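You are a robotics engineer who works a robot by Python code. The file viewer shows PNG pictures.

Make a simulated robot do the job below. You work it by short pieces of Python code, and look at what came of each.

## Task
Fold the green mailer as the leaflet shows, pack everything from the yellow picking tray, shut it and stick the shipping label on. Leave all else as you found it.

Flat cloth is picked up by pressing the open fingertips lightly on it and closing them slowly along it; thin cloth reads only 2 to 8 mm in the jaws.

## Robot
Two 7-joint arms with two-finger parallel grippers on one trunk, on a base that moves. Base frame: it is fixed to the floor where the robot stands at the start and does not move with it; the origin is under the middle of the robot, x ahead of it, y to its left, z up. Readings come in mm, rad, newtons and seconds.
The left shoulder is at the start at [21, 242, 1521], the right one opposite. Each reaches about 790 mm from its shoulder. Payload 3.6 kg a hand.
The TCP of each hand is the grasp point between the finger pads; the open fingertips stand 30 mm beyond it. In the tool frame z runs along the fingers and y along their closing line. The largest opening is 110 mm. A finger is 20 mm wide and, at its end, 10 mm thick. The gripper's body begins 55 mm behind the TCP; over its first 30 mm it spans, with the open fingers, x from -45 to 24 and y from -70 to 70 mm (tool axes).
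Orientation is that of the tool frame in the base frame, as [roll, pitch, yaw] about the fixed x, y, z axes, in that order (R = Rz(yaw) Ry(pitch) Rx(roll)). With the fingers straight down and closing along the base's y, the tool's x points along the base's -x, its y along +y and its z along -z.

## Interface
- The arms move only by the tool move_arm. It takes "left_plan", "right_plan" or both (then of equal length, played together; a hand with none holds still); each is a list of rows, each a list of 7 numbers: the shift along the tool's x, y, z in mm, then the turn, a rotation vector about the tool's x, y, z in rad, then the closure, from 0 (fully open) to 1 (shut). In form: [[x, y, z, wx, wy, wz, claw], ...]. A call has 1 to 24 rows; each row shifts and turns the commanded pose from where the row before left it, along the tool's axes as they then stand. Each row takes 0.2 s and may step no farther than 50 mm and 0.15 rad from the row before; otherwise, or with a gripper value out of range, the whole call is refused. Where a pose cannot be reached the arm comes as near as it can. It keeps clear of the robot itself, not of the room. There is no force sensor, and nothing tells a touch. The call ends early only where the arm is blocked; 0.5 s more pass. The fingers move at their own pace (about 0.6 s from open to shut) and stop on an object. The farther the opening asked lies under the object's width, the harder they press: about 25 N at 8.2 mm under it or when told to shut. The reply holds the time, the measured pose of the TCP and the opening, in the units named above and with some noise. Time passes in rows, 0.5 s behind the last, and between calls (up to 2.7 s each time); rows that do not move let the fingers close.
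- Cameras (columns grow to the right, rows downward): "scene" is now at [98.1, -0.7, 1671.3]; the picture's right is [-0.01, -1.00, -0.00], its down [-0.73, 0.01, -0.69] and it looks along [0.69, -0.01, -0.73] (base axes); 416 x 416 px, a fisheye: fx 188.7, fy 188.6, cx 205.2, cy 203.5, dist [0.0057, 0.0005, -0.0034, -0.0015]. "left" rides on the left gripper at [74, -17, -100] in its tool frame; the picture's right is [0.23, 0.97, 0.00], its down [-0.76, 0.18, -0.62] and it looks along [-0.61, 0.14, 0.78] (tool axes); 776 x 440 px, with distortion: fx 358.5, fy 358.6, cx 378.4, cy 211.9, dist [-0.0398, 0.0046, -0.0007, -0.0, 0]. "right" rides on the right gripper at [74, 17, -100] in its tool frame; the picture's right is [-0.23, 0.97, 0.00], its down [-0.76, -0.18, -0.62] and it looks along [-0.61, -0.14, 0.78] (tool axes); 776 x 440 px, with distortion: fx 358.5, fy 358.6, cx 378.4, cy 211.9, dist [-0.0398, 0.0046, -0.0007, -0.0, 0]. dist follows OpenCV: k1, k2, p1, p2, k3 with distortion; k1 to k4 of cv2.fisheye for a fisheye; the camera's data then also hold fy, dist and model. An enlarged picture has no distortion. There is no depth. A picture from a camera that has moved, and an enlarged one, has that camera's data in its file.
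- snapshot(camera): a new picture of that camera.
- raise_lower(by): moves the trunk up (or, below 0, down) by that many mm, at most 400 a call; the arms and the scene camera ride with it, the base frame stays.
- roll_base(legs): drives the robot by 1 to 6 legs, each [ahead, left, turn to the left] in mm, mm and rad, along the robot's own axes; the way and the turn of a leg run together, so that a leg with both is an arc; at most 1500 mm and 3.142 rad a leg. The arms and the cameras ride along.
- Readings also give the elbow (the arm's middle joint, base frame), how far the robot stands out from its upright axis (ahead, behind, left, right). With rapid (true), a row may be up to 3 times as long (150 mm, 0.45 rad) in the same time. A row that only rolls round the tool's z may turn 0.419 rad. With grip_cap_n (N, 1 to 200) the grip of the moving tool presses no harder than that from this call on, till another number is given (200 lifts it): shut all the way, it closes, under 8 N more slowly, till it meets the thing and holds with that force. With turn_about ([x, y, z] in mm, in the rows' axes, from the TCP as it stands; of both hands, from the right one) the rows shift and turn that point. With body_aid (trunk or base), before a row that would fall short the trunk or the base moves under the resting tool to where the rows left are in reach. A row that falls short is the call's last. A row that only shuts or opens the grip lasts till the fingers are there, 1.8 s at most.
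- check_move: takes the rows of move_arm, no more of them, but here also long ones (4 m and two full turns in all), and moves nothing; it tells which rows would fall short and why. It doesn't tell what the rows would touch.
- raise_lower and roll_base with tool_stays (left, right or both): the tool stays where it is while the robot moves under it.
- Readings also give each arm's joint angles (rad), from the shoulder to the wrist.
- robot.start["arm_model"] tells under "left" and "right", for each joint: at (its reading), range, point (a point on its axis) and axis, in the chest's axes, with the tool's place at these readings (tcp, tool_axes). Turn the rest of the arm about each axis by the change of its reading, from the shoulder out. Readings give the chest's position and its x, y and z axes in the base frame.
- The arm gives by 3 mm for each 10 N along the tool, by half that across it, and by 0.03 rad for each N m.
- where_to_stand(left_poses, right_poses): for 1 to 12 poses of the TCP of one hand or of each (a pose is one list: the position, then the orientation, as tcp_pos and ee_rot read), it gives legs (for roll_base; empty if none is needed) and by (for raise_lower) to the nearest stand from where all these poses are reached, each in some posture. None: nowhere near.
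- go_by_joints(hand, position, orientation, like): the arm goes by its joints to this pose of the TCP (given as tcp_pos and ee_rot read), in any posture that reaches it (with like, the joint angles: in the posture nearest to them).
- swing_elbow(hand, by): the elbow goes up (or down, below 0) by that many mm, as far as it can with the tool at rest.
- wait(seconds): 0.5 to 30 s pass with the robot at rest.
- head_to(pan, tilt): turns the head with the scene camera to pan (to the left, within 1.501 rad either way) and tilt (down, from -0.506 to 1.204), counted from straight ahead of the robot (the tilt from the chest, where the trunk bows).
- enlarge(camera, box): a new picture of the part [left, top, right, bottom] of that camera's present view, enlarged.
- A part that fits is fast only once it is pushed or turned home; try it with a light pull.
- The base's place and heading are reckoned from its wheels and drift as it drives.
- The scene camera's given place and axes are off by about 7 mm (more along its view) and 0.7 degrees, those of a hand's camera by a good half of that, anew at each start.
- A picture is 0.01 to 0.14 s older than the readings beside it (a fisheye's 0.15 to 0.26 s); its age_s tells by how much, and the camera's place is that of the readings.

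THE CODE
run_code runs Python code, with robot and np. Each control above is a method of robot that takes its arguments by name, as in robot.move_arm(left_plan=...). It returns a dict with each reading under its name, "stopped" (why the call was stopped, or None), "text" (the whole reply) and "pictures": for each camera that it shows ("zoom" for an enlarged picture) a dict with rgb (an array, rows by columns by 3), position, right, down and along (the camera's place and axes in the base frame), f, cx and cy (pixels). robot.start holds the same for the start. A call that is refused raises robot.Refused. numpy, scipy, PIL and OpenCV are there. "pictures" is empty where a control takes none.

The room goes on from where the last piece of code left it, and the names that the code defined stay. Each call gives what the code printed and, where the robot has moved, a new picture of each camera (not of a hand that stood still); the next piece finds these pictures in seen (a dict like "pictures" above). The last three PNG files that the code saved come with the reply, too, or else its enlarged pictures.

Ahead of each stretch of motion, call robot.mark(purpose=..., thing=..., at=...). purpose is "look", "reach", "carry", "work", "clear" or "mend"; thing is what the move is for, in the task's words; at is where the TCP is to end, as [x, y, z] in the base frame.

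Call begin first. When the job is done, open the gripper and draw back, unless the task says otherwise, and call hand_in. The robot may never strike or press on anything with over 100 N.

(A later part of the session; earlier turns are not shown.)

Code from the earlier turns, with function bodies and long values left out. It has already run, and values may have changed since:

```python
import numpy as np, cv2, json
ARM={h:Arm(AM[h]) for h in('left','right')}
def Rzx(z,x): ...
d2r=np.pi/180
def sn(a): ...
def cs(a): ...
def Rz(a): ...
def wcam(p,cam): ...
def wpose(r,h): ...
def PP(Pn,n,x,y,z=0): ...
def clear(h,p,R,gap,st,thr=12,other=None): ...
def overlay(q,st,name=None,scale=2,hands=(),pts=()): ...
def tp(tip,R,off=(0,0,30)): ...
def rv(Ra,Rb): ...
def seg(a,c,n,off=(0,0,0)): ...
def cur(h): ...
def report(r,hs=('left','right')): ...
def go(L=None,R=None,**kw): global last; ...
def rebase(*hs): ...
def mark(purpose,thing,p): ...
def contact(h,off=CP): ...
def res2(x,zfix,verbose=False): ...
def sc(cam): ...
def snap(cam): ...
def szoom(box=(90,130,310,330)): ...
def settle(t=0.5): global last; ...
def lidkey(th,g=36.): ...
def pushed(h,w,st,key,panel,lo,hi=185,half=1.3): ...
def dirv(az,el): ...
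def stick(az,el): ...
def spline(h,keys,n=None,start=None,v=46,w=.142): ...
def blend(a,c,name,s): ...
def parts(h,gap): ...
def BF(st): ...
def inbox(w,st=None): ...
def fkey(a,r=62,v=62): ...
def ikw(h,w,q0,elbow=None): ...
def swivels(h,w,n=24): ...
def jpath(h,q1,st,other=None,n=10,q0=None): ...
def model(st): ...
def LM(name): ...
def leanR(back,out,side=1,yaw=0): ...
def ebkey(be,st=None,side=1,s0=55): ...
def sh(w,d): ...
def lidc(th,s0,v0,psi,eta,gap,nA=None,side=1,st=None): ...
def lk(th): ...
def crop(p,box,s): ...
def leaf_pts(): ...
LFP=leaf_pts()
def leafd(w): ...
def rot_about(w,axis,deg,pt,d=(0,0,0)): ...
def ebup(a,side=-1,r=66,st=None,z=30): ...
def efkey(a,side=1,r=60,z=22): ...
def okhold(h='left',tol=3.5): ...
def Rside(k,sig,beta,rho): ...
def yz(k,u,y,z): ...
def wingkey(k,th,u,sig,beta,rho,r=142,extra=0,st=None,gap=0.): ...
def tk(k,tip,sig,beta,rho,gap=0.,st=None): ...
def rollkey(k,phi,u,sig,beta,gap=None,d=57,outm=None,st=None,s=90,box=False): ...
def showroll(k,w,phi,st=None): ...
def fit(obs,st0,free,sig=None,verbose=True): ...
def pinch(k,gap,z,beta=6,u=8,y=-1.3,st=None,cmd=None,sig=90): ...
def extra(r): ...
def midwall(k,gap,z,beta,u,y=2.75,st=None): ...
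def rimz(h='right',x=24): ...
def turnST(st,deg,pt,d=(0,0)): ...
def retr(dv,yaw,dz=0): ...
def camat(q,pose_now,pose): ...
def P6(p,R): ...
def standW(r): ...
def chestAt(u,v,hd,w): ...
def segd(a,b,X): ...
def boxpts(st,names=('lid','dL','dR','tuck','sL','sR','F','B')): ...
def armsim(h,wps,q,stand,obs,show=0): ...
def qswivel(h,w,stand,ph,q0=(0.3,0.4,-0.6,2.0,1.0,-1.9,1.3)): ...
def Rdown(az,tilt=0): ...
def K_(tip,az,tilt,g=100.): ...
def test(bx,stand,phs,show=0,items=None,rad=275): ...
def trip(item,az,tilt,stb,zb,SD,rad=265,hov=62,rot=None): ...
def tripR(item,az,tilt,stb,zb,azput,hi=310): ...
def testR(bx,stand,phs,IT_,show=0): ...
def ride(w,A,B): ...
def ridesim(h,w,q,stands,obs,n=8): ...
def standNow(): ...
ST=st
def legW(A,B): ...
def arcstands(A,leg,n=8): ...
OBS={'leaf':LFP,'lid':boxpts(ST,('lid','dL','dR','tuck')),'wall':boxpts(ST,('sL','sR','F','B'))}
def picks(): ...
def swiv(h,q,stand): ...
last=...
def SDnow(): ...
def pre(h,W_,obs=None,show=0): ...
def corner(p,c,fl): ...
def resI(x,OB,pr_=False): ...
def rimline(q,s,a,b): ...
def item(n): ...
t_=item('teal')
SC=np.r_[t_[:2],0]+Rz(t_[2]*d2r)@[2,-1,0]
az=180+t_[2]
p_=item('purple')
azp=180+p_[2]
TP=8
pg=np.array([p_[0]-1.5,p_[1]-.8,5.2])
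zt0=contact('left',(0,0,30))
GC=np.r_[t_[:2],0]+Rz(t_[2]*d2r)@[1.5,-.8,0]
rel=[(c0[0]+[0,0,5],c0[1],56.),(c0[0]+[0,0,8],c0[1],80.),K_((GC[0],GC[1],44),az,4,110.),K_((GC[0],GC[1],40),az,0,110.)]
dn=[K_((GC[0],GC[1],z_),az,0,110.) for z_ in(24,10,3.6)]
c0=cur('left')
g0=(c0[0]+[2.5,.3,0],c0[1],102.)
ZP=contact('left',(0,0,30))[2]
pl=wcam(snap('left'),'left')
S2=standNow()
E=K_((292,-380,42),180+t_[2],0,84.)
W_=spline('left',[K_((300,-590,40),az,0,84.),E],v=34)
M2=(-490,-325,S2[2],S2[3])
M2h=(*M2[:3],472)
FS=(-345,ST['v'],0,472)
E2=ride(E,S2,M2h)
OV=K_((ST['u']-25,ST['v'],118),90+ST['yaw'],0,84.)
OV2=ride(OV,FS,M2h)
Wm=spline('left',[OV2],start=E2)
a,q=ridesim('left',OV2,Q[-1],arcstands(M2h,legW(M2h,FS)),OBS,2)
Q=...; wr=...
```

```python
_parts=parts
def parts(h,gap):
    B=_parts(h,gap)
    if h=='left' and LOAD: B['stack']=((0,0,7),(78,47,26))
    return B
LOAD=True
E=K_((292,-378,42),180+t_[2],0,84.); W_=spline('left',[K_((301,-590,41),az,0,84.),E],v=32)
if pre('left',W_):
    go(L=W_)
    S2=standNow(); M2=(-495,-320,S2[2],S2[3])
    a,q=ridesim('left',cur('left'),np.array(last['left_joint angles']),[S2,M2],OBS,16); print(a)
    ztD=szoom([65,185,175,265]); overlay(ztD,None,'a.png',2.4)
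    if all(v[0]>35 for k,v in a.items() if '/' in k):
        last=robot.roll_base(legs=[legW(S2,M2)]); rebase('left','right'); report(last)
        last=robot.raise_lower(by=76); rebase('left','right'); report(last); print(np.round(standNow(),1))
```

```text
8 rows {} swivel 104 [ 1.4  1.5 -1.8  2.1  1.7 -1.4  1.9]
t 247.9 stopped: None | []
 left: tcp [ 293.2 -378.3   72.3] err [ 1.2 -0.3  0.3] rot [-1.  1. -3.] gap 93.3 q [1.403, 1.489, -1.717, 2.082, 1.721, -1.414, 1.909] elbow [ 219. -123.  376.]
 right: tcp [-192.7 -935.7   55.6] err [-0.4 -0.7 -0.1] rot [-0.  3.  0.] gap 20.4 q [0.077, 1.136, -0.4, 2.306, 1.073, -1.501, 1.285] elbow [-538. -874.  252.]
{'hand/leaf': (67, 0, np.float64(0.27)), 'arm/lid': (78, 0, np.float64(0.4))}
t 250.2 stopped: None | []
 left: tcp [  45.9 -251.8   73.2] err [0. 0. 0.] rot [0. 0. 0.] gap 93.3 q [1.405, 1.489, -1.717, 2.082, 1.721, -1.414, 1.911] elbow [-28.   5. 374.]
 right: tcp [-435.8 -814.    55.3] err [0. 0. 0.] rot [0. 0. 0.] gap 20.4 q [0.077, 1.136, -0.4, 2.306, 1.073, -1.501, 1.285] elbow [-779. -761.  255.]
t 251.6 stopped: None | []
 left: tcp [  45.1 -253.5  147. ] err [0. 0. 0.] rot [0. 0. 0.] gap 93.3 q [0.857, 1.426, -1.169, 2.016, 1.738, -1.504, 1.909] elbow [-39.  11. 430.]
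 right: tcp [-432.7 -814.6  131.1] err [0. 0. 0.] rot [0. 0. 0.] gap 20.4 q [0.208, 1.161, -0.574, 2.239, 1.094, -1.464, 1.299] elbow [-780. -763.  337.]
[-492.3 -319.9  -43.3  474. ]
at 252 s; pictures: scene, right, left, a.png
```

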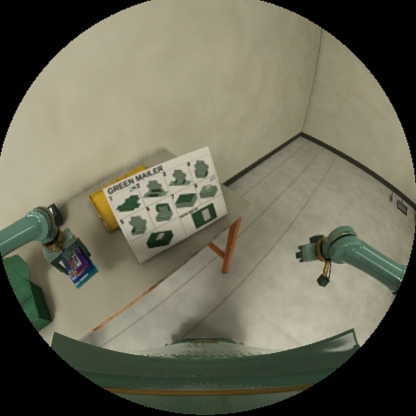

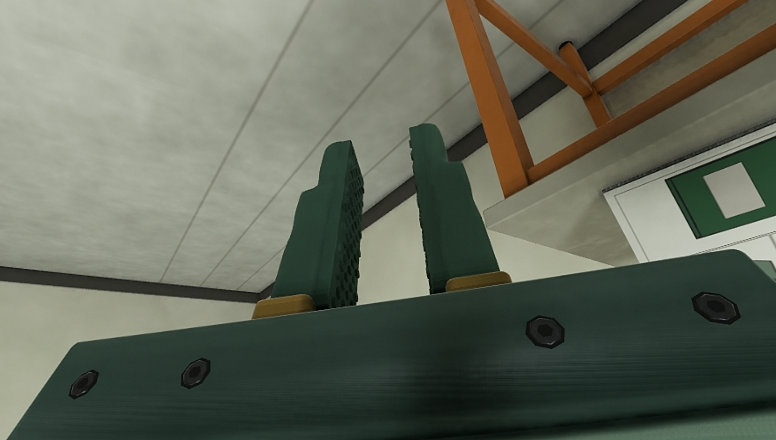

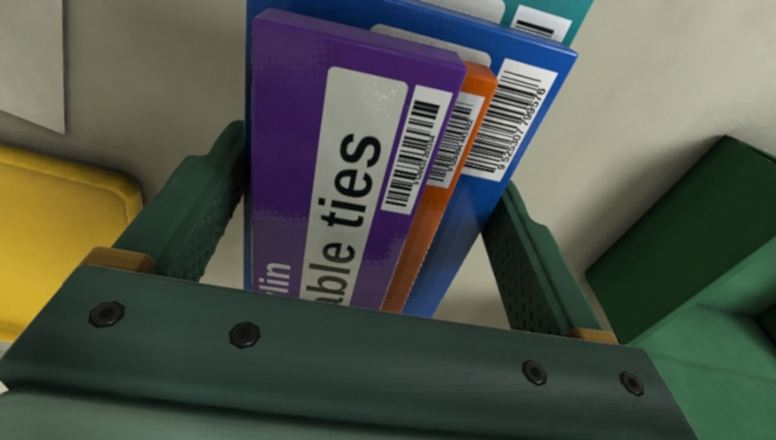

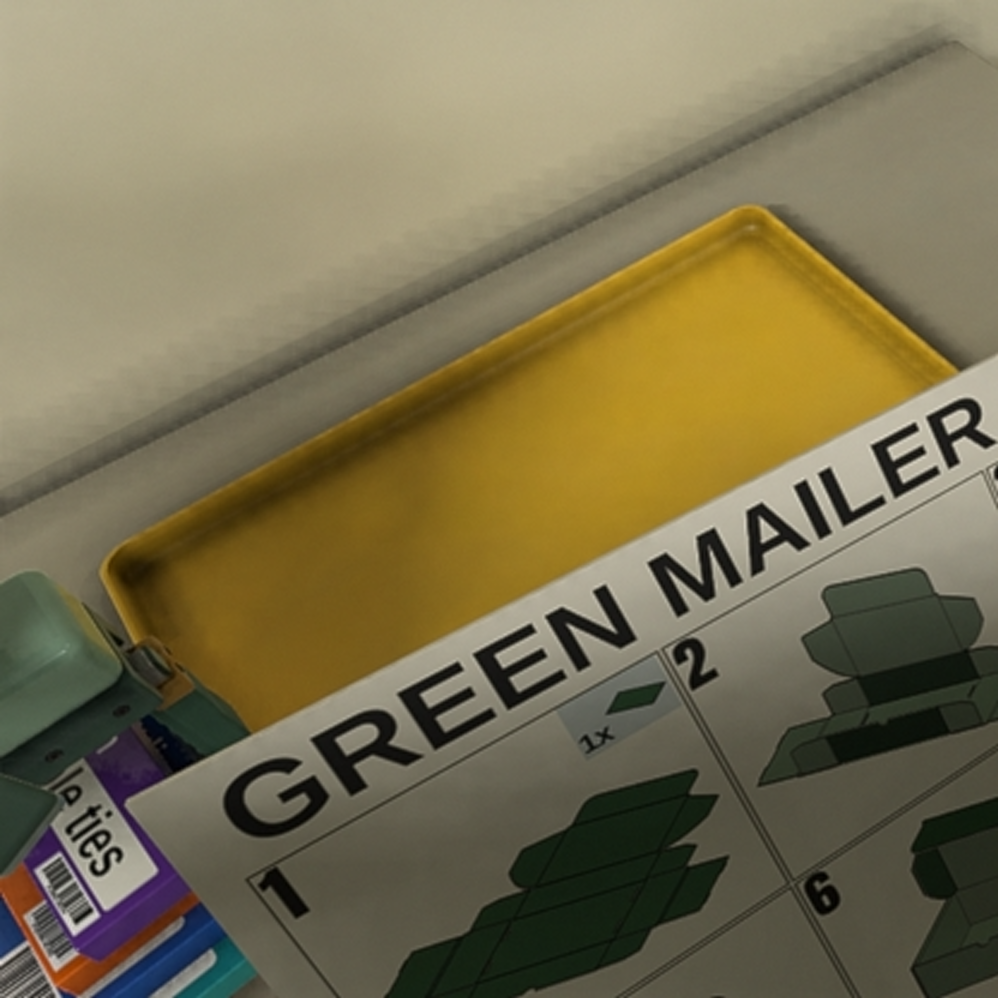

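```python
S3=standNow(); FS=(-345,ST['v'],0.5,S3[3])
OV=K_((ST['u']-30,ST['v'],120),90+ST['yaw'],0,84.); OV2=ride(OV,FS,S3)
az0=180+t_[2]; az1=90+ST['yaw']+S3[2]-FS[2]
W_=spline('left',[K_((-50,-312,118),az0-35,0,84.),K_((-135,-430,120),az0-80,0,84.),OV2],v=34,w=.135)
Q,wr=armsim('left',W_,np.array(last['left_joint angles']),SDnow(),OBS); print(len(W_),wr,Q[-1].round(2))
lg=legW(S3,FS); a,q=ridesim('left',OV2,Q[-1],arcstands(S3,lg,14),OBS,2); print(lg,a)
a2,_=ridesim('right',cur('right'),np.array(last['right_joint angles']),arcstands(S3,lg,14),OBS,2); print(a2,ride(cur('right'),S3,FS)[0].round())
```

```text
19 {'miss': (0, 18), 'q6': (23, 18), 'lim': (23, 6), 'reach': (158, 18), 'arm/leaf': (176, 18), 'hand/leaf': (74, 8), 'arm/lid': (160, 5), 'hand/lid': (175, 0), 'arm/wall': (231, 7), 'hand/wall': (221, 0)} [ 1.1  0.2 -1.3  1.7  1.8 -2.2  0.6]
[-28.38350505583044, 486.45971448648896, 0.7639308211448006] {'hand/leaf': (76, 2, np.float64(1.0)), 'arm/lid': (72, 12, np.float64(1.0)), 'hand/lid': (48, 11, np.float64(1.0)), 'hand/wall': (34, 9, np.float64(1.0))}
{'hand/leaf': (72, 8, np.float64(1.0))} [  40. -184.  131.]
at 252 s; pictures: none, as the robot has not moved
```

```python
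mark('carry','stack of packs from the picking tray',np.array([80,132,36.])); go(L=W_)
if last['left_finger_gap']>90 and not last['stopped']:
    last=robot.roll_base(legs=[lg]); rebase('left','right'); report(last); print(np.round(standNow(),1)); settle(0.5)
zz=szoom([125,150,285,300]); overlay(zz,ST,'a.png',2.4)
```

```text
t 256.0 stopped: None | []
 left: tcp [-207.2 -590.1  151.1] err [1.5 1.5 1.1] rot [1. 1. 5.] gap 93.3 q [1.066, 0.178, -1.319, 1.682, 1.765, -2.168, 0.567] elbow [ -77. -335.  307.]
 right: tcp [-432.6 -814.7  131.8] err [ 0.  -0.1  0.7] rot [-3. -0.  0.] gap 20.4 q [0.209, 1.164, -0.571, 2.243, 1.098, -1.468, 1.3] elbow [-780. -764.  338.]
t 259.2 stopped: None | []
 left: tcp [ 39.2 118.6 150.7] err [0. 0. 0.] rot [0. 0. 0.] gap 93.3 q [1.068, 0.178, -1.319, 1.679, 1.772, -2.169, 0.562] elbow [-43. 393. 305.]
 right: tcp [  29.  -201.8  131.5] err [0. 0. 0.] rot [0. 0. 0.] gap 20.4 q [0.208, 1.164, -0.571, 2.243, 1.098, -1.464, 1.299] elbow [-259. -402.  340.]
[-352.8  121.2    0.4  474.8]
at 260 s; pictures: scene, right, left, a.png
```

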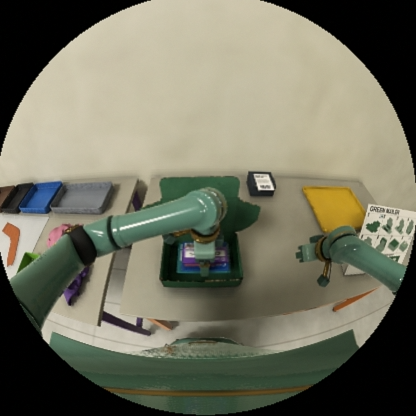

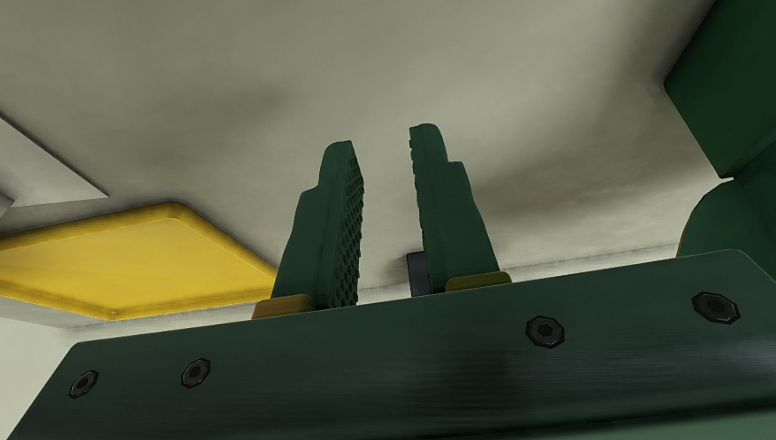

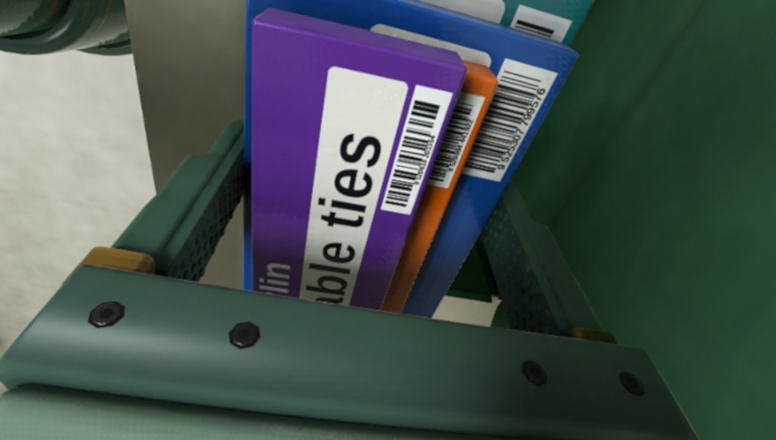

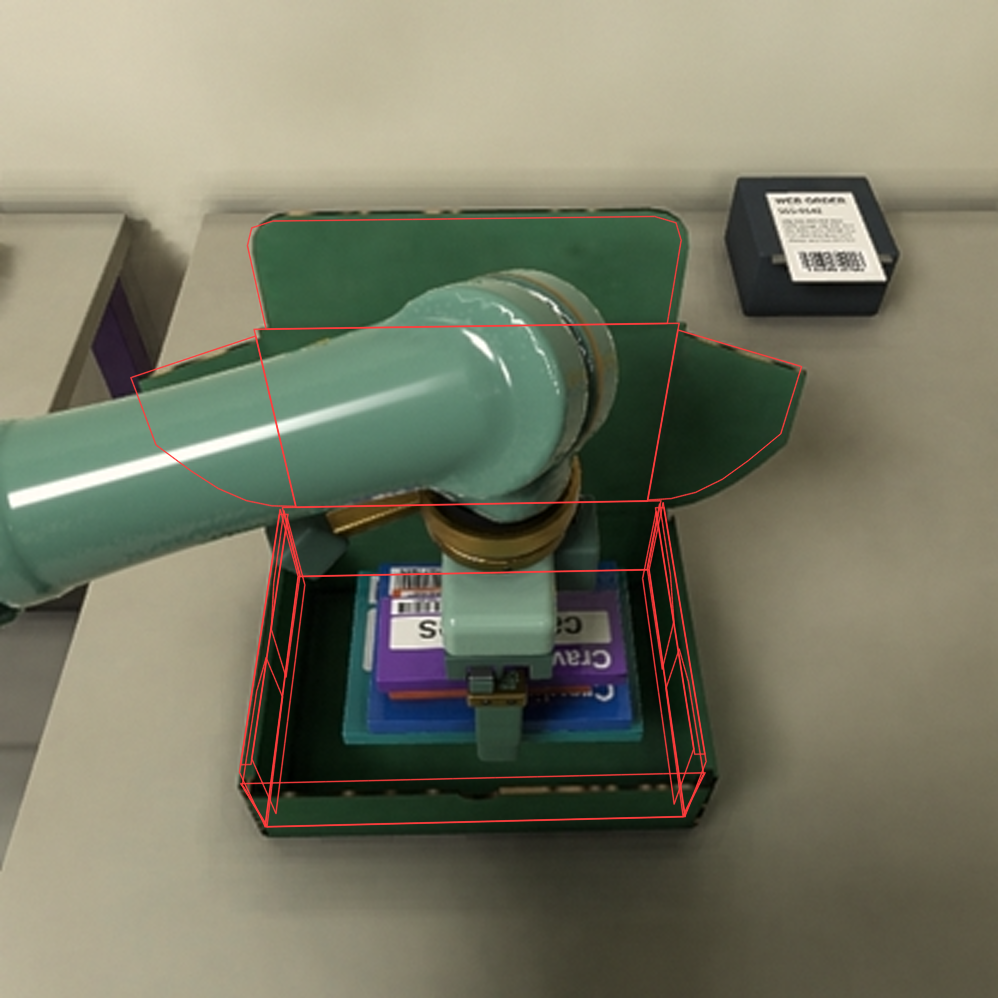

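```python
pr=wcam(snap('right'),'right')
obs=[(zz,2.4,{'frontCL':(245,797),'frontCR':(710,785),'baseFL':(270,835),'baseFR':(692,826),'lidCR':(686,323),'dustAR':(806,370),'dustBR':(787,441),'dustAL':(139,381),'backCR':(668,503)}),(pr,1,{'baseBR':(665,82),'backCR':(733,178)})]
st=fit(obs,ST,['u','v','yaw','F','B','lid','w'],sig={'w':2,'F':2,'B':2}); st.pop('w'); ST=st
overlay(pr,ST,'a.png',1.6)
OBS={'leaf':LFP,'lid':boxpts(ST,('lid','dL','dR','tuck')),'wall':boxpts(ST,('sL','sR','F','B'))}
Rb,ob=BF(ST); azb=90+ST['yaw']; C0=ob+Rb@[3,0,0]
K=[K_((C0[0]-6,C0[1]-1,112),azb,0,84.),K_((C0[0],C0[1],85),azb,0,84.),K_((C0[0],C0[1],22),azb,0,84.)]
W_=spline('left',K,v=34); pre('left',W_,show=1)
```

```text
{'u': '72.3+-0.6', 'v': '128.8+-0.3', 'yaw': '0.7+-0.1', 'F': '85.9+-0.6', 'B': '89.8+-1.1', 'lid': '-4.0+-1.6', 'w': '-1.1+-0.8'}
   {'frontCL': (0, -1), 'frontCR': (1, 0), 'baseFL': (-1, 1), 'baseFR': (-1, 0), 'lidCR': (-1, 0), 'dustAR': (1, 0), 'dustBR': (0, -1), 'dustAL': (-1, 0), 'backCR': (-1, 5)}
   {'baseBR': (1, 7), 'backCR': (-8, 0)}
0 [ 69. 128. 143.] [1.05, 0.18, -1.27, 1.58, 1.72, -2.14, 0.44] el [-44. 393. 305.] {'q6': 26, 'hand/lid': 27}
1 [ 75. 129. 114.] [0.99, 0.16, -1.25, 1.5, 1.61, -2.08, 0.33] el [-54. 388. 289.] {'q6': 32, 'hand/lid': 18, 'hand/wall': 30}
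2 [ 75. 129.  83.] [0.94, 0.15, -1.25, 1.44, 1.51, -2.0, 0.25] el [-64. 383. 275.] {'q6': 40, 'arm/lid': 44, 'hand/lid': 16, 'hand/wall': 24}
3 [ 75. 129.  52.] [0.89, 0.13, -1.26, 1.36, 1.41, -1.9, 0.16] el [-74. 376. 264.] {'arm/lid': 41, 'hand/lid': 13, 'hand/wall': 23}
4 rows {'q6': (26, 0), 'arm/lid': (41, 3), 'hand/lid': (13, 3), 'hand/wall': (23, 3)} swivel 54 [ 0.9  0.1 -1.3  1.4  1.4 -1.9  0.2]
at 260 s; pictures: a.png
```

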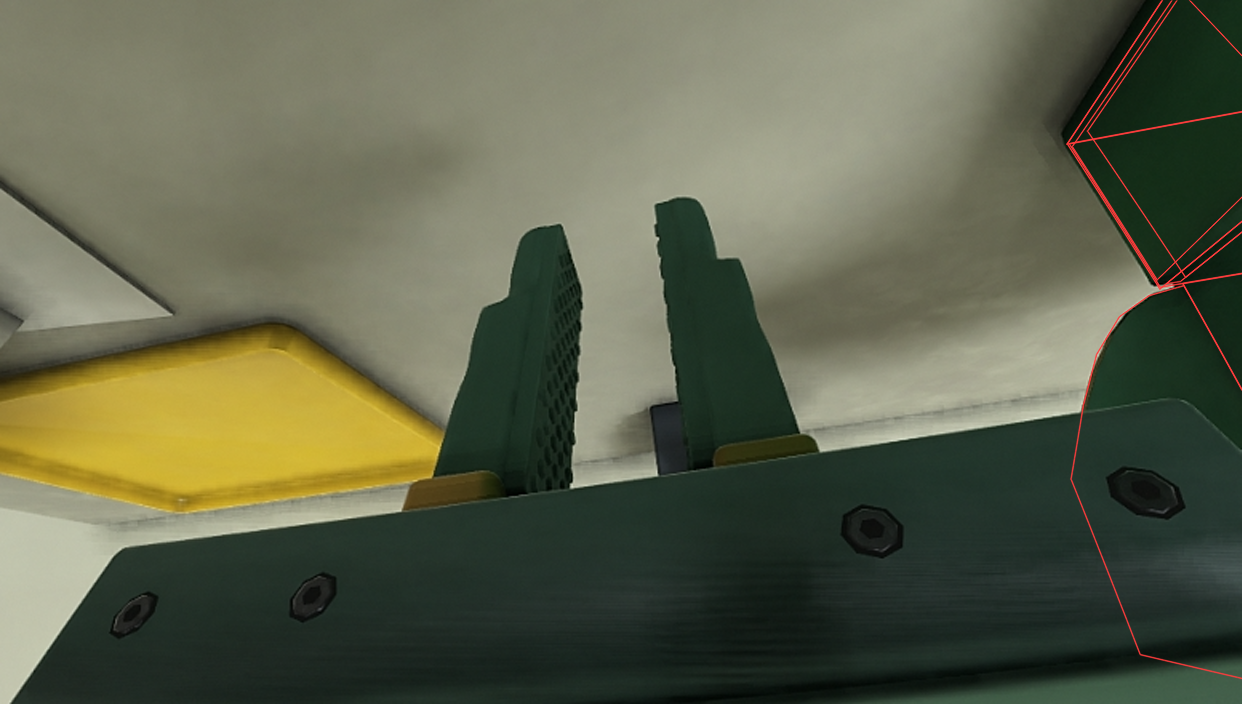

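```python
mark('carry','the four packs from the picking tray',[75.3,128.9,36])
r=go(L=W_)
print(contact('left',(0,0,30)))
z=szoom([125,150,285,300]); overlay(z,ST,'a.png',2.4)
```

```text
t 261.0 stopped: None | []
 left: tcp [ 76.3 128.4  51.6] err [ 1.  -0.5 -0.4] rot [ 1.  1. -0.] gap 93.3 q [0.909, 0.131, -1.283, 1.365, 1.426, -1.89, 0.166] elbow [-67. 379. 266.]
 right: tcp [  28.9 -201.8  131.8] err [-0.1 -0.   0.3] rot [0. 0. 0.] gap 20.4 q [0.208, 1.164, -0.571, 2.243, 1.098, -1.464, 1.299] elbow [-255. -403.  339.]
[ 76.3 128.4  21.6]
at 261 s; pictures: scene, left, a.png
```

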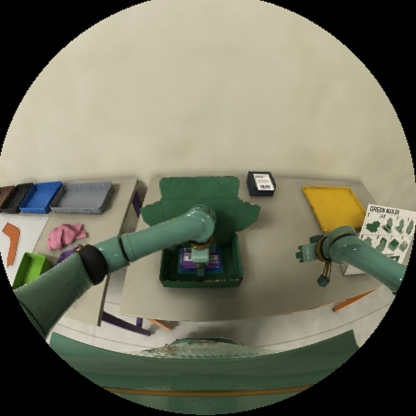

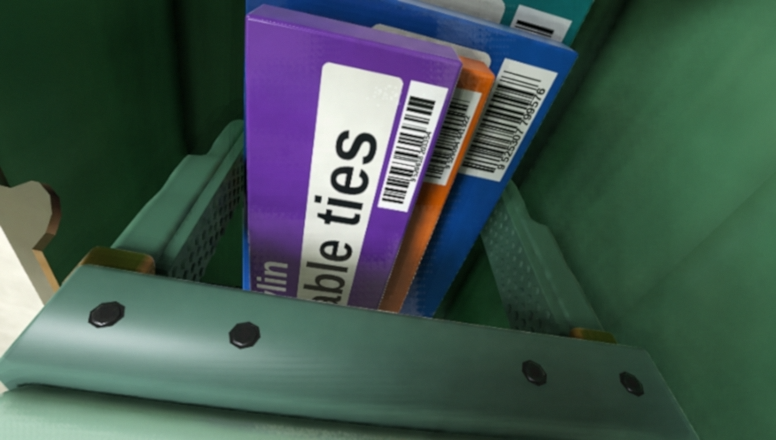

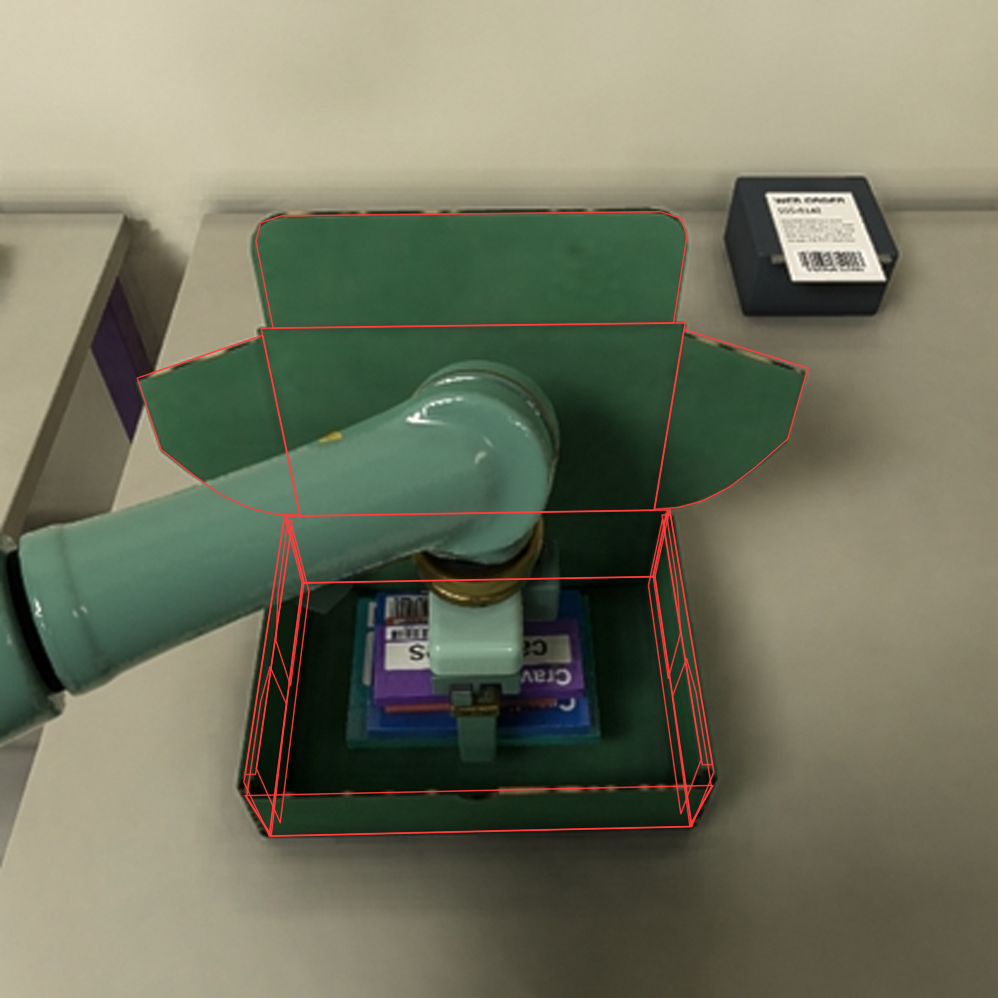

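```python
w0=cur('left'); a=sh(w0,(0,0,-11)); b=sh(w0,(0,0,-16.3))
r=go(L=[a,b]); print(contact('left',(0,0,30)))
mark('clear','the four packs from the picking tray',b[0])
r=go(L=[(b[0],b[1],104.)]); print(contact('left',(0,0,30)))
z=szoom([125,150,285,300]); overlay(z,None,'a.png',2.4)
```

```text
t 261.9 stopped: None | []
 left: tcp [ 75.9 128.1  35.4] err [ 0.6 -0.8 -0.3] rot [-0.  1. -2.] gap 93.3 q [0.888, 0.113, -1.29, 1.307, 1.377, -1.833, 0.113] elbow [-72. 372. 261.]
 right: tcp [  28.9 -201.8  131.7] err [-0.1 -0.   0.2] rot [0. 0. 0.] gap 20.4 q [0.208, 1.164, -0.571, 2.243, 1.098, -1.464, 1.299] elbow [-257. -402.  337.]
[ 75.9 128.1   5.4]
t 262.4 stopped: None | []
 left: tcp [ 74.6 126.4  35. ] err [-0.7 -2.5 -0.7] rot [-0.  1. -2.] gap 104.1 q [0.887, 0.113, -1.29, 1.309, 1.377, -1.833, 0.115] elbow [-75. 373. 262.]
 right: tcp [  28.8 -201.9  131.7] err [-0.2 -0.1  0.2] rot [0. 0. 0.] gap 20.4 q [0.208, 1.164, -0.571, 2.243, 1.098, -1.464, 1.299] elbow [-257. -402.  337.]
[ 74.6 126.4   5. ]
at 262 s; pictures: scene, left, a.png
```

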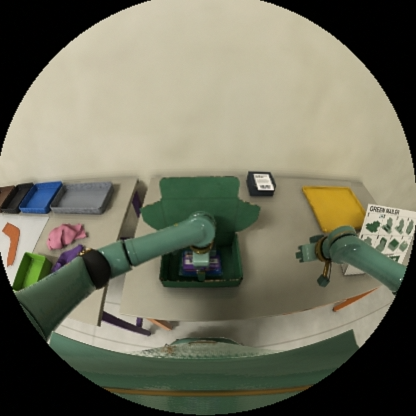

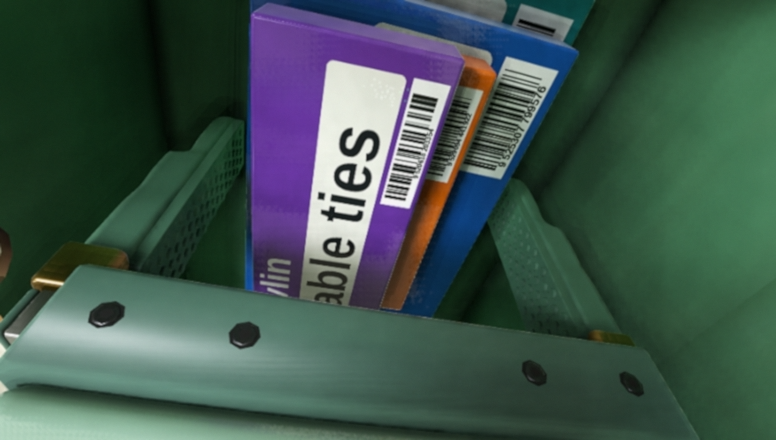

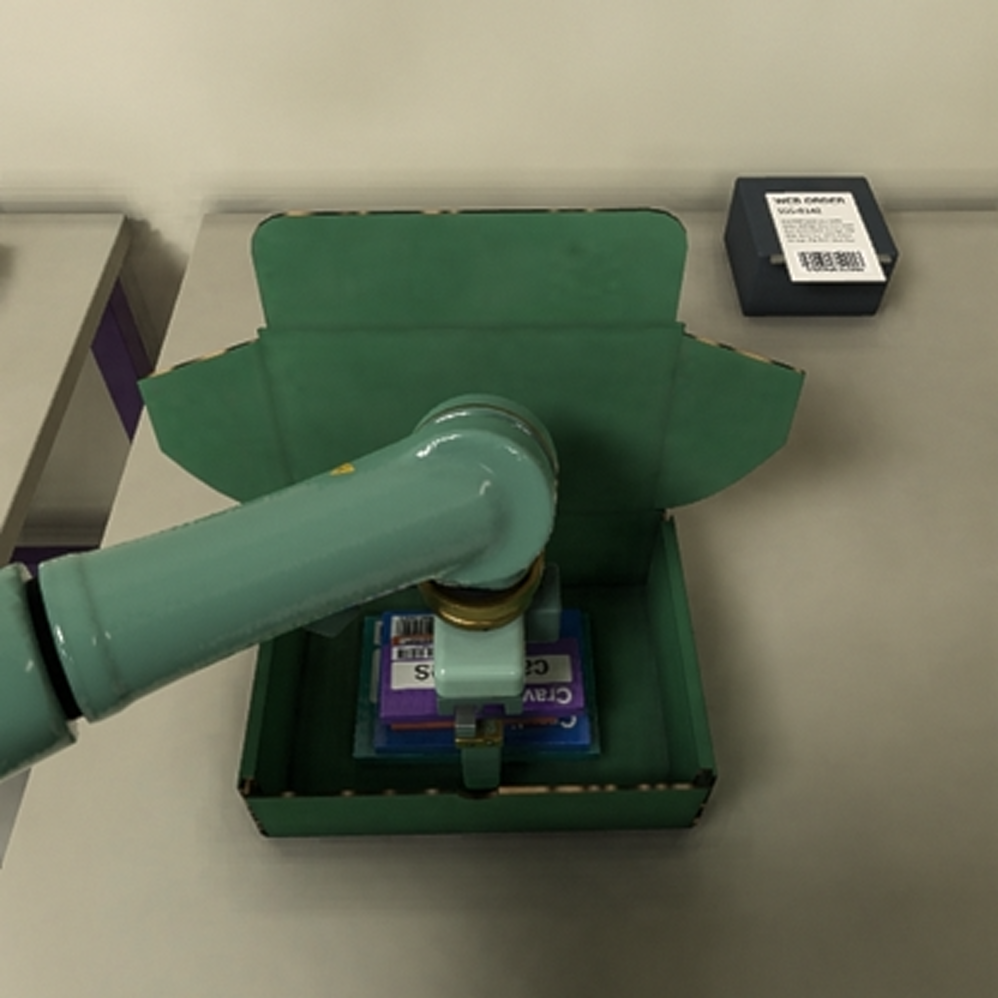

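```python
LOAD=False
ST.update(B=88.6,lid=-2.0,tuck=0.)
OBS={'leaf':LFP[::3] if len(LFP)>3000 else LFP}
def frameP(st,n):
    M=model(st)[n][0]; return M[:3,3],M[:3,:3]
def attach(w,st,n):
    o,Rm=frameP(st,n); return (Rm.T@(w[0]-o),Rm.T@w[1])
def follow(rel,st,n,g):
    o,Rm=frameP(st,n); return (o+Rm@rel[0],Rm@rel[1],g)
def dustgrip(st,sd,d=48,a=108,tilt=14,g=0.):
    k=1 if sd=='L' else -1
    o,Rm=frameP(st,'d'+sd); D=Rm[:,0]; A=Rm[:,1]*(-k)
    tip=o+D*d+A*a; z=-A*cs(tilt)-D*sn(tilt); R=Rzx(z,D)
    return (*tp(tip,R),g)
def tuckgrip(st,s=44,dep=18,g=0.,sig=0,beta=0,spin=0):
    o,Rm=frameP(st,'tuck'); D=Rm[:,0]; Y=Rm[:,1]
    if Y[1]<0: Y=-Y
    tip=o+D*s-Y*(108-dep); z=Y*cs(sig)+D*sn(sig); R=Rzx(z,-D)
    return (*tp(tip,R),g)
for sd in 'LR':
    w=dustgrip(ST,sd); print(sd,w[0].round(1),w[1].round(2).tolist())
def S1states(st,n1=13,n2=7,dF=94,lam=45):
    out=[]
    for i in range(1,n1+1):
        s=dict(st); t=i/n1; s['dL']=st['dL']+(dF-st['dL'])*t; s['dR']=st['dR']+(dF-st['dR'])*t; out.append(s)
    for i in range(1,n2+1):
        s=dict(out[n1-1]); s['lid']=st['lid']+(lam-st['lid'])*i/n2; out.append(s)
    return out
gL=dustgrip(ST,'L',g=36.); gR=dustgrip(ST,'R',g=36.)
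def back(w,d): return (w[0]-w[1][:,2]*d,w[1],w[2])
c=cur('left')
keysL=[(c[0]+[-3,0,75],c[1],104.),K_((72,200,165),90,8,70.),K_((105,290,238),90,14,44.),back(gL,48)]
WL=spline('left',keysL)
keysR=[K_((80,-110,225),240,18,30.),back(gR,48)]
WR_=spline('right',keysR)
for h,Wp in(('left',WL),('right',WR_)):
    pre(h,Wp,{'leaf':OBS['leaf'],'box':boxpts(ST)})
    for w in Wp: print('  ',w[0].round(),round(w[2]),clear(h,*w,ST,thr=20))
SS=S1states(ST)
for h,sd,Wp in(('left','L',WL),('right','R',WR_)):
    P_=Wp+[dustgrip(ST,sd)]+[dustgrip(s,sd) for s in SS]
    print(h); Q,wr=armsim(h,P_,np.array(last[h+'_joint angles']),SDnow(),{'leaf':OBS['leaf']},3); print(wr)
```

```text
L [161.6 299.6 219.5] [[-0.08, 1.0, -0.04], [0.97, 0.06, -0.24], [-0.24, -0.06, -0.97]]
R [166.6 -39.6 219.5] [[-0.04, -1.0, -0.05], [-0.97, 0.03, 0.24], [-0.24, 0.06, -0.97]]
10 rows {'q6': (21, 9), 'arm/box': (44, 0), 'hand/box': (17, 0)} swivel 60 [ 1.2  0.6 -0.9  1.5  2.1 -2.2  0. ]
   [ 73. 129.  75.] 104 fin+/B:17 fin+/lid:17 body/lid:18
   [ 72. 129. 110.] 104 fin+/lid:20
   [ 72. 142. 140.] 93 
   [ 72. 171. 168.] 82 
   [ 72. 202. 193.] 71 
   [ 75. 232. 220.] 63 
   [ 85. 265. 248.] 55 
   [ 99. 291. 265.] 47 
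   [122. 305. 267.] 41 
   [164. 311. 266.] 36 
11 rows {'q6': (12, 10), 'lim': (23, 1), 'hand/box': (27, 10)} swivel 55 [ 1.2  0.5 -0.9  1.5  2.1 -2.3  0.1]
   [  30. -194.  156.] 21 
   [  33. -185.  178.] 23 
   [  38. -175.  199.] 24 
   [  44. -163.  216.] 25 
   [  52. -151.  231.] 27 
   [  61. -137.  243.] 28 
   [  72. -123.  251.] 30 
   [  85. -108.  257.] 31 
   [108. -91. 261.] 33 
   [137. -71. 265.] 34 
   [169. -51. 266.] 36 
left
0 [ 73. 129.  75.] [0.93, 0.15, -1.27, 1.43, 1.49, -1.96, 0.23] el [-65. 383. 274.] {'q6': 44}
3 [ 72. 171. 168.] [1.04, 0.34, -1.18, 1.74, 1.78, -2.12, 0.37] el [-53. 445. 308.] {'q6': 28}
6 [ 85. 265. 248.] [1.11, 0.64, -1.01, 1.9, 2.06, -2.13, 0.25] el [-73. 532. 352.] {'q6': 27}
9 [164. 311. 266.] [1.2, 0.59, -0.94, 1.5, 2.14, -2.19, 0.04] el [-55. 519. 371.] {'q6': 21}
12 [148. 297. 220.] [1.08, 0.6, -0.94, 1.61, 1.94, -2.04, 0.25] el [-71. 522. 341.] {'q6': 36}
15 [131. 288. 221.] [1.08, 0.64, -1.0, 1.77, 1.85, -1.99, 0.7] el [-77. 532. 344.] {'q6': 41}
18 [118. 272. 222.] [1.12, 0.64, -1.1, 1.86, 1.78, -1.99, 1.19] el [-72. 529. 350.] {'q6': 41}
21 [111. 253. 223.] [1.19, 0.58, -1.21, 1.88, 1.77, -2.05, 1.69] el [-56. 514. 361.] {'q6': 35}
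24 [ 94. 240. 216.] [1.2, 0.56, -1.3, 2.0, 1.64, -2.07, 2.09] el [-53. 508. 360.] {'q6': 33}
27 [ 52. 239. 186.] [1.02, 0.62, -1.45, 2.27, 1.07, -2.1, 2.29] el [-87. 522. 317.] {'q6': 30, 'lim': 24}
30 [ 23. 239. 144.] [0.85, 0.62, -1.72, 2.25, 0.39, -2.08, 2.44] el [-121.  521.  276.] {'q6': 32, 'lim': 26}
{'miss': (0, 30), 'q6': (21, 9), 'lim': (21, 28), 'reach': (111, 0), 'arm/leaf': (535, 0), 'hand/leaf': (529, 0)}
right
0 [  30. -194.  156.] [0.27, 1.2, -0.57, 2.27, 1.22, -1.47, 1.16] el [-251. -406.  354.] {'lim': 24}
3 [  44. -163.  216.] [0.53, 1.16, -0.58, 2.26, 1.61, -1.66, 0.79] el [-217. -400.  360.] {'lim': 25}
6 [  72. -123.  251.] [0.81, 0.98, -0.68, 2.11, 1.91, -1.93, 0.52] el [-157. -369.  347.] {'lim': 40}
9 [137. -71. 265.] [1.08, 0.67, -0.83, 1.71, 2.11, -2.2, 0.22] el [ -72. -296.  350.] {'q6': 20}
12 [160. -39. 220.] [1.03, 0.51, -0.83, 1.54, 1.95, -2.18, 0.14] el [ -58. -253.  326.] {'q6': 22}
15 [141. -32. 221.] [1.02, 0.57, -0.89, 1.71, 1.87, -2.1, 0.57] el [ -68. -269.  326.] {'q6': 30}
18 [125. -19. 222.] [1.04, 0.59, -0.98, 1.82, 1.8, -2.08, 1.05] el [ -67. -271.  331.] {'q6': 32}
21 [116.  -1. 222.] [1.11, 0.55, -1.09, 1.87, 1.77, -2.12, 1.55] el [ -55. -261.  340.] {'q6': 28}
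24 [113.  19. 223.] [1.19, 0.48, -1.21, 1.84, 1.79, -2.18, 2.03] el [ -36. -239.  355.] {'q6': 22}
27 [ 68.  18. 198.] [1.02, 0.57, -1.31, 2.19, 1.28, -2.15, 2.22] el [ -71. -262.  315.] {'q6': 25, 'lim': 32}
30 [ 34.  18. 159.] [0.84, 0.6, -1.56, 2.28, 0.59, -2.09, 2.33] el [-111. -270.  275.] {'q6': 31, 'lim': 23}
31 [ 25.  18. 144.] [0.8, 0.59, -1.66, 2.24, 0.37, -2.07, 2.38] el [-120. -270.  265.] {'q6': 33, 'lim': 27}
{'miss': (0, 31), 'q6': (12, 10), 'lim': (23, 29), 'reach': (119, 11), 'arm/leaf': (210, 9), 'hand/leaf': (199, 0)}
at 262 s; pictures: none, as the robot has not moved
```

```python
s1=SS[-1]
Qs={}
for h,sd,Wp in(('left','L',WL),('right','R',WR_)):
    P_=Wp+[dustgrip(ST,sd)]+[dustgrip(s,sd) for s in SS]
    Qs[h]=armsim(h,P_,np.array(last[h+'_joint angles']),SDnow(),{})[0][-1]
print(ARM['right'].rng.round(2).tolist())
eL=dustgrip(s1,'L'); eR=dustgrip(s1,'R',g=22.)
for s in SS[10::2]+[s1]: print(round(s['dL']),round(s['lid']),clear('left',*dustgrip(s,'L'),s,thr=15,other=('right',*dustgrip(s,'R'))))
tg=tuckgrip(s1,g=30.)
print(np.linalg.norm(rv(eR[1],tg[1]))/d2r, tg[0].round())
k1=back(eR,36); k3=back(tg,40)
mid=(np.array([-30,-45,195.]),seg(k1,k3,2)[0][1],28.)
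W2=spline('right',[k1,mid,k3],start=eR)+[tg]
for w in W2: print('  ',w[0].round(),round(w[2]),clear('right',*w,s1,thr=20,other=('left',*eL)))
def S3states(st,tau=97,lam=72,n1=14,n2=4,lam1=55):
    out=[]
    for i in range(1,n1+1):
        s=dict(st); t=i/n1; s['tuck']=st['tuck']+(tau-st['tuck'])*t; s['lid']=st['lid']+(lam1-st['lid'])*t; out.append(s)
    for i in range(1,n2+1):
        s=dict(out[n1-1]); s['lid']=lam1+(lam-lam1)*i/n2; out.append(s)
    return out
S3=S3states(s1)
Q,wr=armsim('right',W2+[tuckgrip(s) for s in S3],Qs['right'],SDnow(),{'leaf':OBS['leaf']},2); print(wr)
Rb,ob=BF(ST)
for s in S3[8:]:
    Pn=model(s); print(round(s['tuck']),round(s['lid']),'tip',(Rb.T@(PP(Pn,'tuck',72,0)-ob)).round(1),clear('right',*tuckgrip(s),s,thr=15))
print('front top',(Rb.T@(PP(Pn,'F',79.5,0)-ob)).round(1))
```

```text
[[-1.15, 2.97], [-0.4, 2.57], [-2.57, 2.57], [0.03, 2.51], [-2.86, 2.86], [-2.86, 2.86], [-3.0, 3.0]]
80 -2 tip-/dL:-0 tip+/dL:-0 fin+/dL:1 fin-/dL:1
94 -2 tip+/dL:-0 tip-/dL:-0 fin+/dL:1 fin-/dL:1
94 11 tip+/dL:-0 tip-/dL:-0 fin+/dL:1 fin-/dL:1
94 25 tip-/dL:-0 tip+/dL:0 fin+/dL:1 fin-/dL:1
94 38 tip-/dL:-0 tip+/dL:-0 fin+/dL:1 fin-/dL:1
94 45 tip+/dL:-0 tip-/dL:-0 fin+/dL:1 fin-/dL:1
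114.98336422017005 [ 20.   8. 229.]
   [ -7.  18. 165.] 22 tip-/dR:15 tip+/dR:16
   [-14.  13. 172.] 23 
   [-19.   3. 178.] 24 
   [-24.  -9. 182.] 25 
   [-27. -22. 185.] 26 
   [-29. -34. 188.] 26 
   [-30. -42. 191.] 27 
   [-30. -45. 195.] 28 
   [-29. -45. 200.] 28 
   [-25. -45. 205.] 29 
   [-19. -44. 210.] 29 
   [-11. -42. 215.] 29 
   [ -2. -40. 220.] 29 
   [  9. -37. 224.] 30 
   [ 21. -32. 229.] 30 
   [ 20.   8. 229.] 30 tip+/tuck:15 tip-/tuck:15 fin+/tuck:19 fin-/tuck:19
0 [ -7.  18. 165.] [0.74, 0.6, -1.66, 2.36, 0.36, -2.2, 2.39] el [-135. -272.  256.] {'q6': 20, 'lim': 15}
2 [-19.   3. 178.] [0.94, 0.75, -1.97, 2.44, 0.02, -1.95, 2.32] el [-121. -313.  304.] {'lim': 7}
4 [-27. -22. 185.] [1.16, 0.91, -2.3, 2.44, -0.42, -1.63, 2.28] el [-125. -353.  359.] {'lim': 7}
6 [-30. -42. 191.] [1.38, 1.03, -2.55, 2.36, -0.86, -1.35, 2.34] el [-137. -378.  402.] {'lim': 1}
8 [-29. -45. 200.] [1.46, 1.12, -2.57, 2.26, -1.3, -1.08, 2.42] el [-155. -393.  420.] {'lim': 0}
10 [-19. -44. 210.] [1.55, 1.12, -2.57, 2.14, -1.71, -0.98, 2.66] el [-150. -393.  434.] {'lim': 0}
12 [ -2. -40. 220.] [1.65, 1.03, -2.57, 1.98, -2.0, -1.05, 2.91] el [-126. -379.  448.] {'lim': 0}
14 [ 21. -32. 229.] [1.74, 0.87, -2.57, 1.8, -2.11, -1.23, 3.0] el [ -84. -347.  468.] {'miss': -14, 'lim': 0}
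16 [ 15.   8. 224.] [1.67, 0.81, -2.53, 1.84, -2.08, -1.12, 2.84] el [ -71. -333.  455.] {'lim': 4}
18 [  6.   8. 211.] [1.61, 0.82, -2.49, 1.84, -2.11, -1.1, 2.56] el [ -76. -336.  441.] {'lim': 8}
20 [ -0.   8. 197.] [1.54, 0.83, -2.45, 1.82, -2.15, -1.09, 2.28] el [ -79. -337.  427.] {'lim': 12}
22 [ -3.   8. 182.] [1.47, 0.83, -2.4, 1.78, -2.19, -1.09, 2.02] el [ -83. -337.  413.] {'lim': 17}
24 [ -2.   8. 168.] [1.4, 0.83, -2.35, 1.73, -2.22, -1.1, 1.77] el [ -85. -335.  398.] {'lim': 22}
26 [  1.   8. 155.] [1.34, 0.82, -2.29, 1.68, -2.25, -1.11, 1.53] el [ -87. -332.  385.] {'lim': 27}
28 [  7.   8. 143.] [1.28, 0.81, -2.24, 1.61, -2.29, -1.12, 1.3] el [ -89. -328.  373.] {'lim': 33}
30 [  7.   8. 127.] [1.22, 0.79, -2.19, 1.55, -2.31, -1.15, 1.11] el [ -91. -323.  359.] {'lim': 37}
32 [  2.   8. 104.] [1.14, 0.76, -2.16, 1.48, -2.32, -1.18, 0.96] el [ -95. -316.  341.] {'lim': 41}
33 [ 1.  8. 92.] [1.1, 0.74, -2.14, 1.43, -2.33, -1.2, 0.9] el [ -97. -311.  332.] {'lim': 42}
{'miss': (-14, 14), 'q6': (20, 0), 'lim': (0, 7), 'reach': (111, 33), 'arm/leaf': (190, 14), 'hand/leaf': (187, 14)}
62 51 tip [-102.2    0.   157.2] tip+/tuck:-0 tip-/tuck:-0 fin+/tuck:11 fin-/tuck:11
69 52 tip [-99.3   0.  147.1] tip+/tuck:-0 tip-/tuck:-0 fin+/tuck:11 fin-/tuck:11
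76 53 tip [-95.2   0.  137.5] tip-/tuck:-0 tip+/tuck:-0 fin+/tuck:11 fin-/tuck:11 fin+/dR:12
83 54 tip [-90.    0.  128.8] tip-/tuck:-0 tip+/tuck:-0 fin+/dR:9 fin+/tuck:11 fin-/tuck:11 tip+/dR:11
90 54 tip [-84.    0.  120.9] tip+/tuck:-0 tip-/tuck:-0 fin+/dR:7 tip+/dR:7 fin+/tuck:11 fin-/tuck:11
97 55 tip [-77.1   0.  114.1] tip+/tuck:-0 tip-/tuck:-0 tip+/dR:3 fin+/dR:7 fin+/tuck:11 fin-/tuck:11 tip-/dR:13 fin-/dR:14
97 59 tip [-79.    0.  101.9] tip-/tuck:-0 tip+/tuck:-0 tip+/dR:3 fin+/dR:7 fin+/tuck:11 fin-/tuck:11 tip-/dR:13 fin-/dR:14
97 64 tip [-80.   -0.   89.6] tip+/tuck:-0 tip-/tuck:-0 tip+/dR:3 fin+/dR:7 fin+/tuck:11 fin-/tuck:11 tip-/dR:13 fin-/dR:14
97 68 tip [-80.1  -0.   77.3] tip+/tuck:-0 tip-/tuck:0 tip+/dR:3 fin+/rR:6 fin+/sR:6 fin+/iR:6 fin+/dR:7 tip+/iR:8 tip+/rR:8 tip+/sR:9 fin+/eFR:10 fin-/iR:11 fin-/rR:11 fin-/sR:11 fin+/tuck:11 fin-/tuck:11 tip-/iR:11 tip-/rR:11 tip-/sR:12 tip-/dR:13 tip+/eFR:13 fin-/dR:14
97 72 tip [-79.3   0.   65. ] fin+/rR:-4 fin+/sR:-4 tip+/iR:-1 tip+/rR:-1 fin-/sR:-1 fin-/rR:-1 tip-/rR:-1 tip-/iR:-1 fin+/eFR:-0 tip-/tuck:-0 tip+/tuck:0 fin+/iR:0 fin-/iR:0 tip+/dR:3 tip+/eFR:3 fin-/eFR:3 tip+/sR:4 tip-/sR:4 fin-/F:4 tip-/eFR:5 tip-/F:6 fin+/dR:7 fin+/tuck:11 fin-/tuck:11 tip-/dR:13 fin-/dR:14 fin+/F:14 tip+/F:15
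front top [-89.9  -0.   80.8]
at 262 s; pictures: none, as the robot has not moved
```

```python
def SDshift(du=0,dv=0,dw=0):
    c,C=SDnow(); return (c+np.array([du,dv,dw]),C)
for lam in (45,56):
  s=dict(s1,lid=lam)
  for du in (0,-70):
    for sig in (0,-12):
      tg=tuckgrip(s,sig=sig)
      for ph in (40,60,80,100,120):
        rng0=ARM['right'].rng.copy(); ARM['right'].rng[6]=[-4,4]; ARM['right'].rng[2]=[-4,4]
        q=qswivel('right',tg,SDshift(du),ph,q0=(1.4,.8,-2.2,1.8,-2.0,-1.1,2.9)); ARM['right'].rng[:]=rng0
        print(lam,du,sig,ph,[round(float(t),2) for t in q],round(swiv('right',q,SDshift(du))))
```

```text
45 0 0 40 [1.05, 1.03, -1.64, 1.84, -2.86, -0.89, 3.5] 99
45 0 0 60 [1.05, 1.03, -1.64, 1.84, -2.86, -0.89, 3.5] 99
45 0 0 80 [1.05, 1.03, -1.64, 1.84, -2.86, -0.89, 3.5] 99
45 0 0 100 [1.09, 1.03, -1.68, 1.84, -2.83, -0.89, 3.47] 100
45 0 0 120 [1.53, 0.92, -2.27, 1.84, -2.33, -1.0, 3.13] 120
45 0 -12 40 [1.22, 1.12, -1.81, 2.04, -2.86, -0.53, 3.33] 103
45 0 -12 60 [1.22, 1.12, -1.81, 2.04, -2.86, -0.53, 3.33] 103
45 0 -12 80 [1.22, 1.12, -1.81, 2.04, -2.86, -0.53, 3.33] 103
45 0 -12 100 [1.22, 1.12, -1.81, 2.04, -2.86, -0.53, 3.33] 103
45 0 -12 120 [1.66, 0.99, -2.36, 2.04, -2.25, -0.67, 2.88] 120
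45 -70 0 40 [1.1, 0.88, -1.57, 1.56, -2.86, -1.05, 3.68] 95
45 -70 0 60 [1.1, 0.88, -1.57, 1.56, -2.86, -1.05, 3.68] 95
45 -70 0 80 [1.1, 0.88, -1.57, 1.56, -2.86, -1.05, 3.68] 95
45 -70 0 100 [1.19, 0.88, -1.71, 1.56, -2.75, -1.05, 3.6] 100
45 -70 0 120 [1.52, 0.79, -2.21, 1.56, -2.3, -1.15, 3.33] 120
45 -70 -12 40 [1.28, 0.98, -1.78, 1.78, -2.86, -0.68, 3.51] 101
45 -70 -12 60 [1.28, 0.98, -1.78, 1.78, -2.86, -0.68, 3.51] 101
45 -70 -12 80 [1.28, 0.98, -1.78, 1.78, -2.86, -0.68, 3.51] 101
45 -70 -12 100 [1.28, 0.98, -1.78, 1.78, -2.86, -0.68, 3.51] 101
45 -70 -12 120 [1.64, 0.87, -2.29, 1.78, -2.3, -0.79, 3.13] 120
56 0 0 40 [0.96, 1.03, -1.64, 1.84, -2.86, -0.89, 3.21] 100
56 0 0 60 [0.96, 1.03, -1.64, 1.84, -2.86, -0.89, 3.21] 100
56 0 0 80 [0.96, 1.03, -1.64, 1.84, -2.86, -0.89, 3.21] 100
56 0 0 100 [0.96, 1.03, -1.64, 1.84, -2.86, -0.89, 3.21] 100
56 0 0 120 [1.41, 0.93, -2.24, 1.84, -2.37, -0.98, 2.86] 120
56 0 -12 40 [0.96, 1.13, -1.66, 2.04, -2.86, -0.53, 3.01] 101
56 0 -12 60 [0.96, 1.13, -1.66, 2.04, -2.86, -0.53, 3.01] 101
56 0 -12 80 [0.96, 1.13, -1.66, 2.04, -2.86, -0.53, 3.01] 101
56 0 -12 100 [0.96, 1.13, -1.66, 2.04, -2.86, -0.53, 3.01] 101
56 0 -12 120 [1.49, 1.01, -2.31, 2.04, -2.2, -0.68, 2.52] 120
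56 -70 0 40 [1.02, 0.9, -1.58, 1.59, -2.86, -1.03, 3.4] 96
56 -70 0 60 [1.02, 0.9, -1.58, 1.59, -2.86, -1.03, 3.4] 96
56 -70 0 80 [1.02, 0.9, -1.58, 1.59, -2.86, -1.03, 3.4] 96
56 -70 0 100 [1.09, 0.89, -1.68, 1.59, -2.78, -1.04, 3.33] 100
56 -70 0 120 [1.43, 0.81, -2.19, 1.59, -2.32, -1.13, 3.05] 120
56 -70 -12 40 [1.09, 1.0, -1.67, 1.81, -2.86, -0.65, 3.19] 99
56 -70 -12 60 [1.09, 1.0, -1.67, 1.81, -2.86, -0.65, 3.19] 99
56 -70 -12 80 [1.09, 1.0, -1.67, 1.81, -2.86, -0.65, 3.19] 99
56 -70 -12 100 [1.1, 1.0, -1.69, 1.81, -2.84, -0.65, 3.18] 100
56 -70 -12 120 [1.52, 0.89, -2.26, 1.81, -2.23, -0.79, 2.77] 120
at 262 s; pictures: none, as the robot has not moved
```

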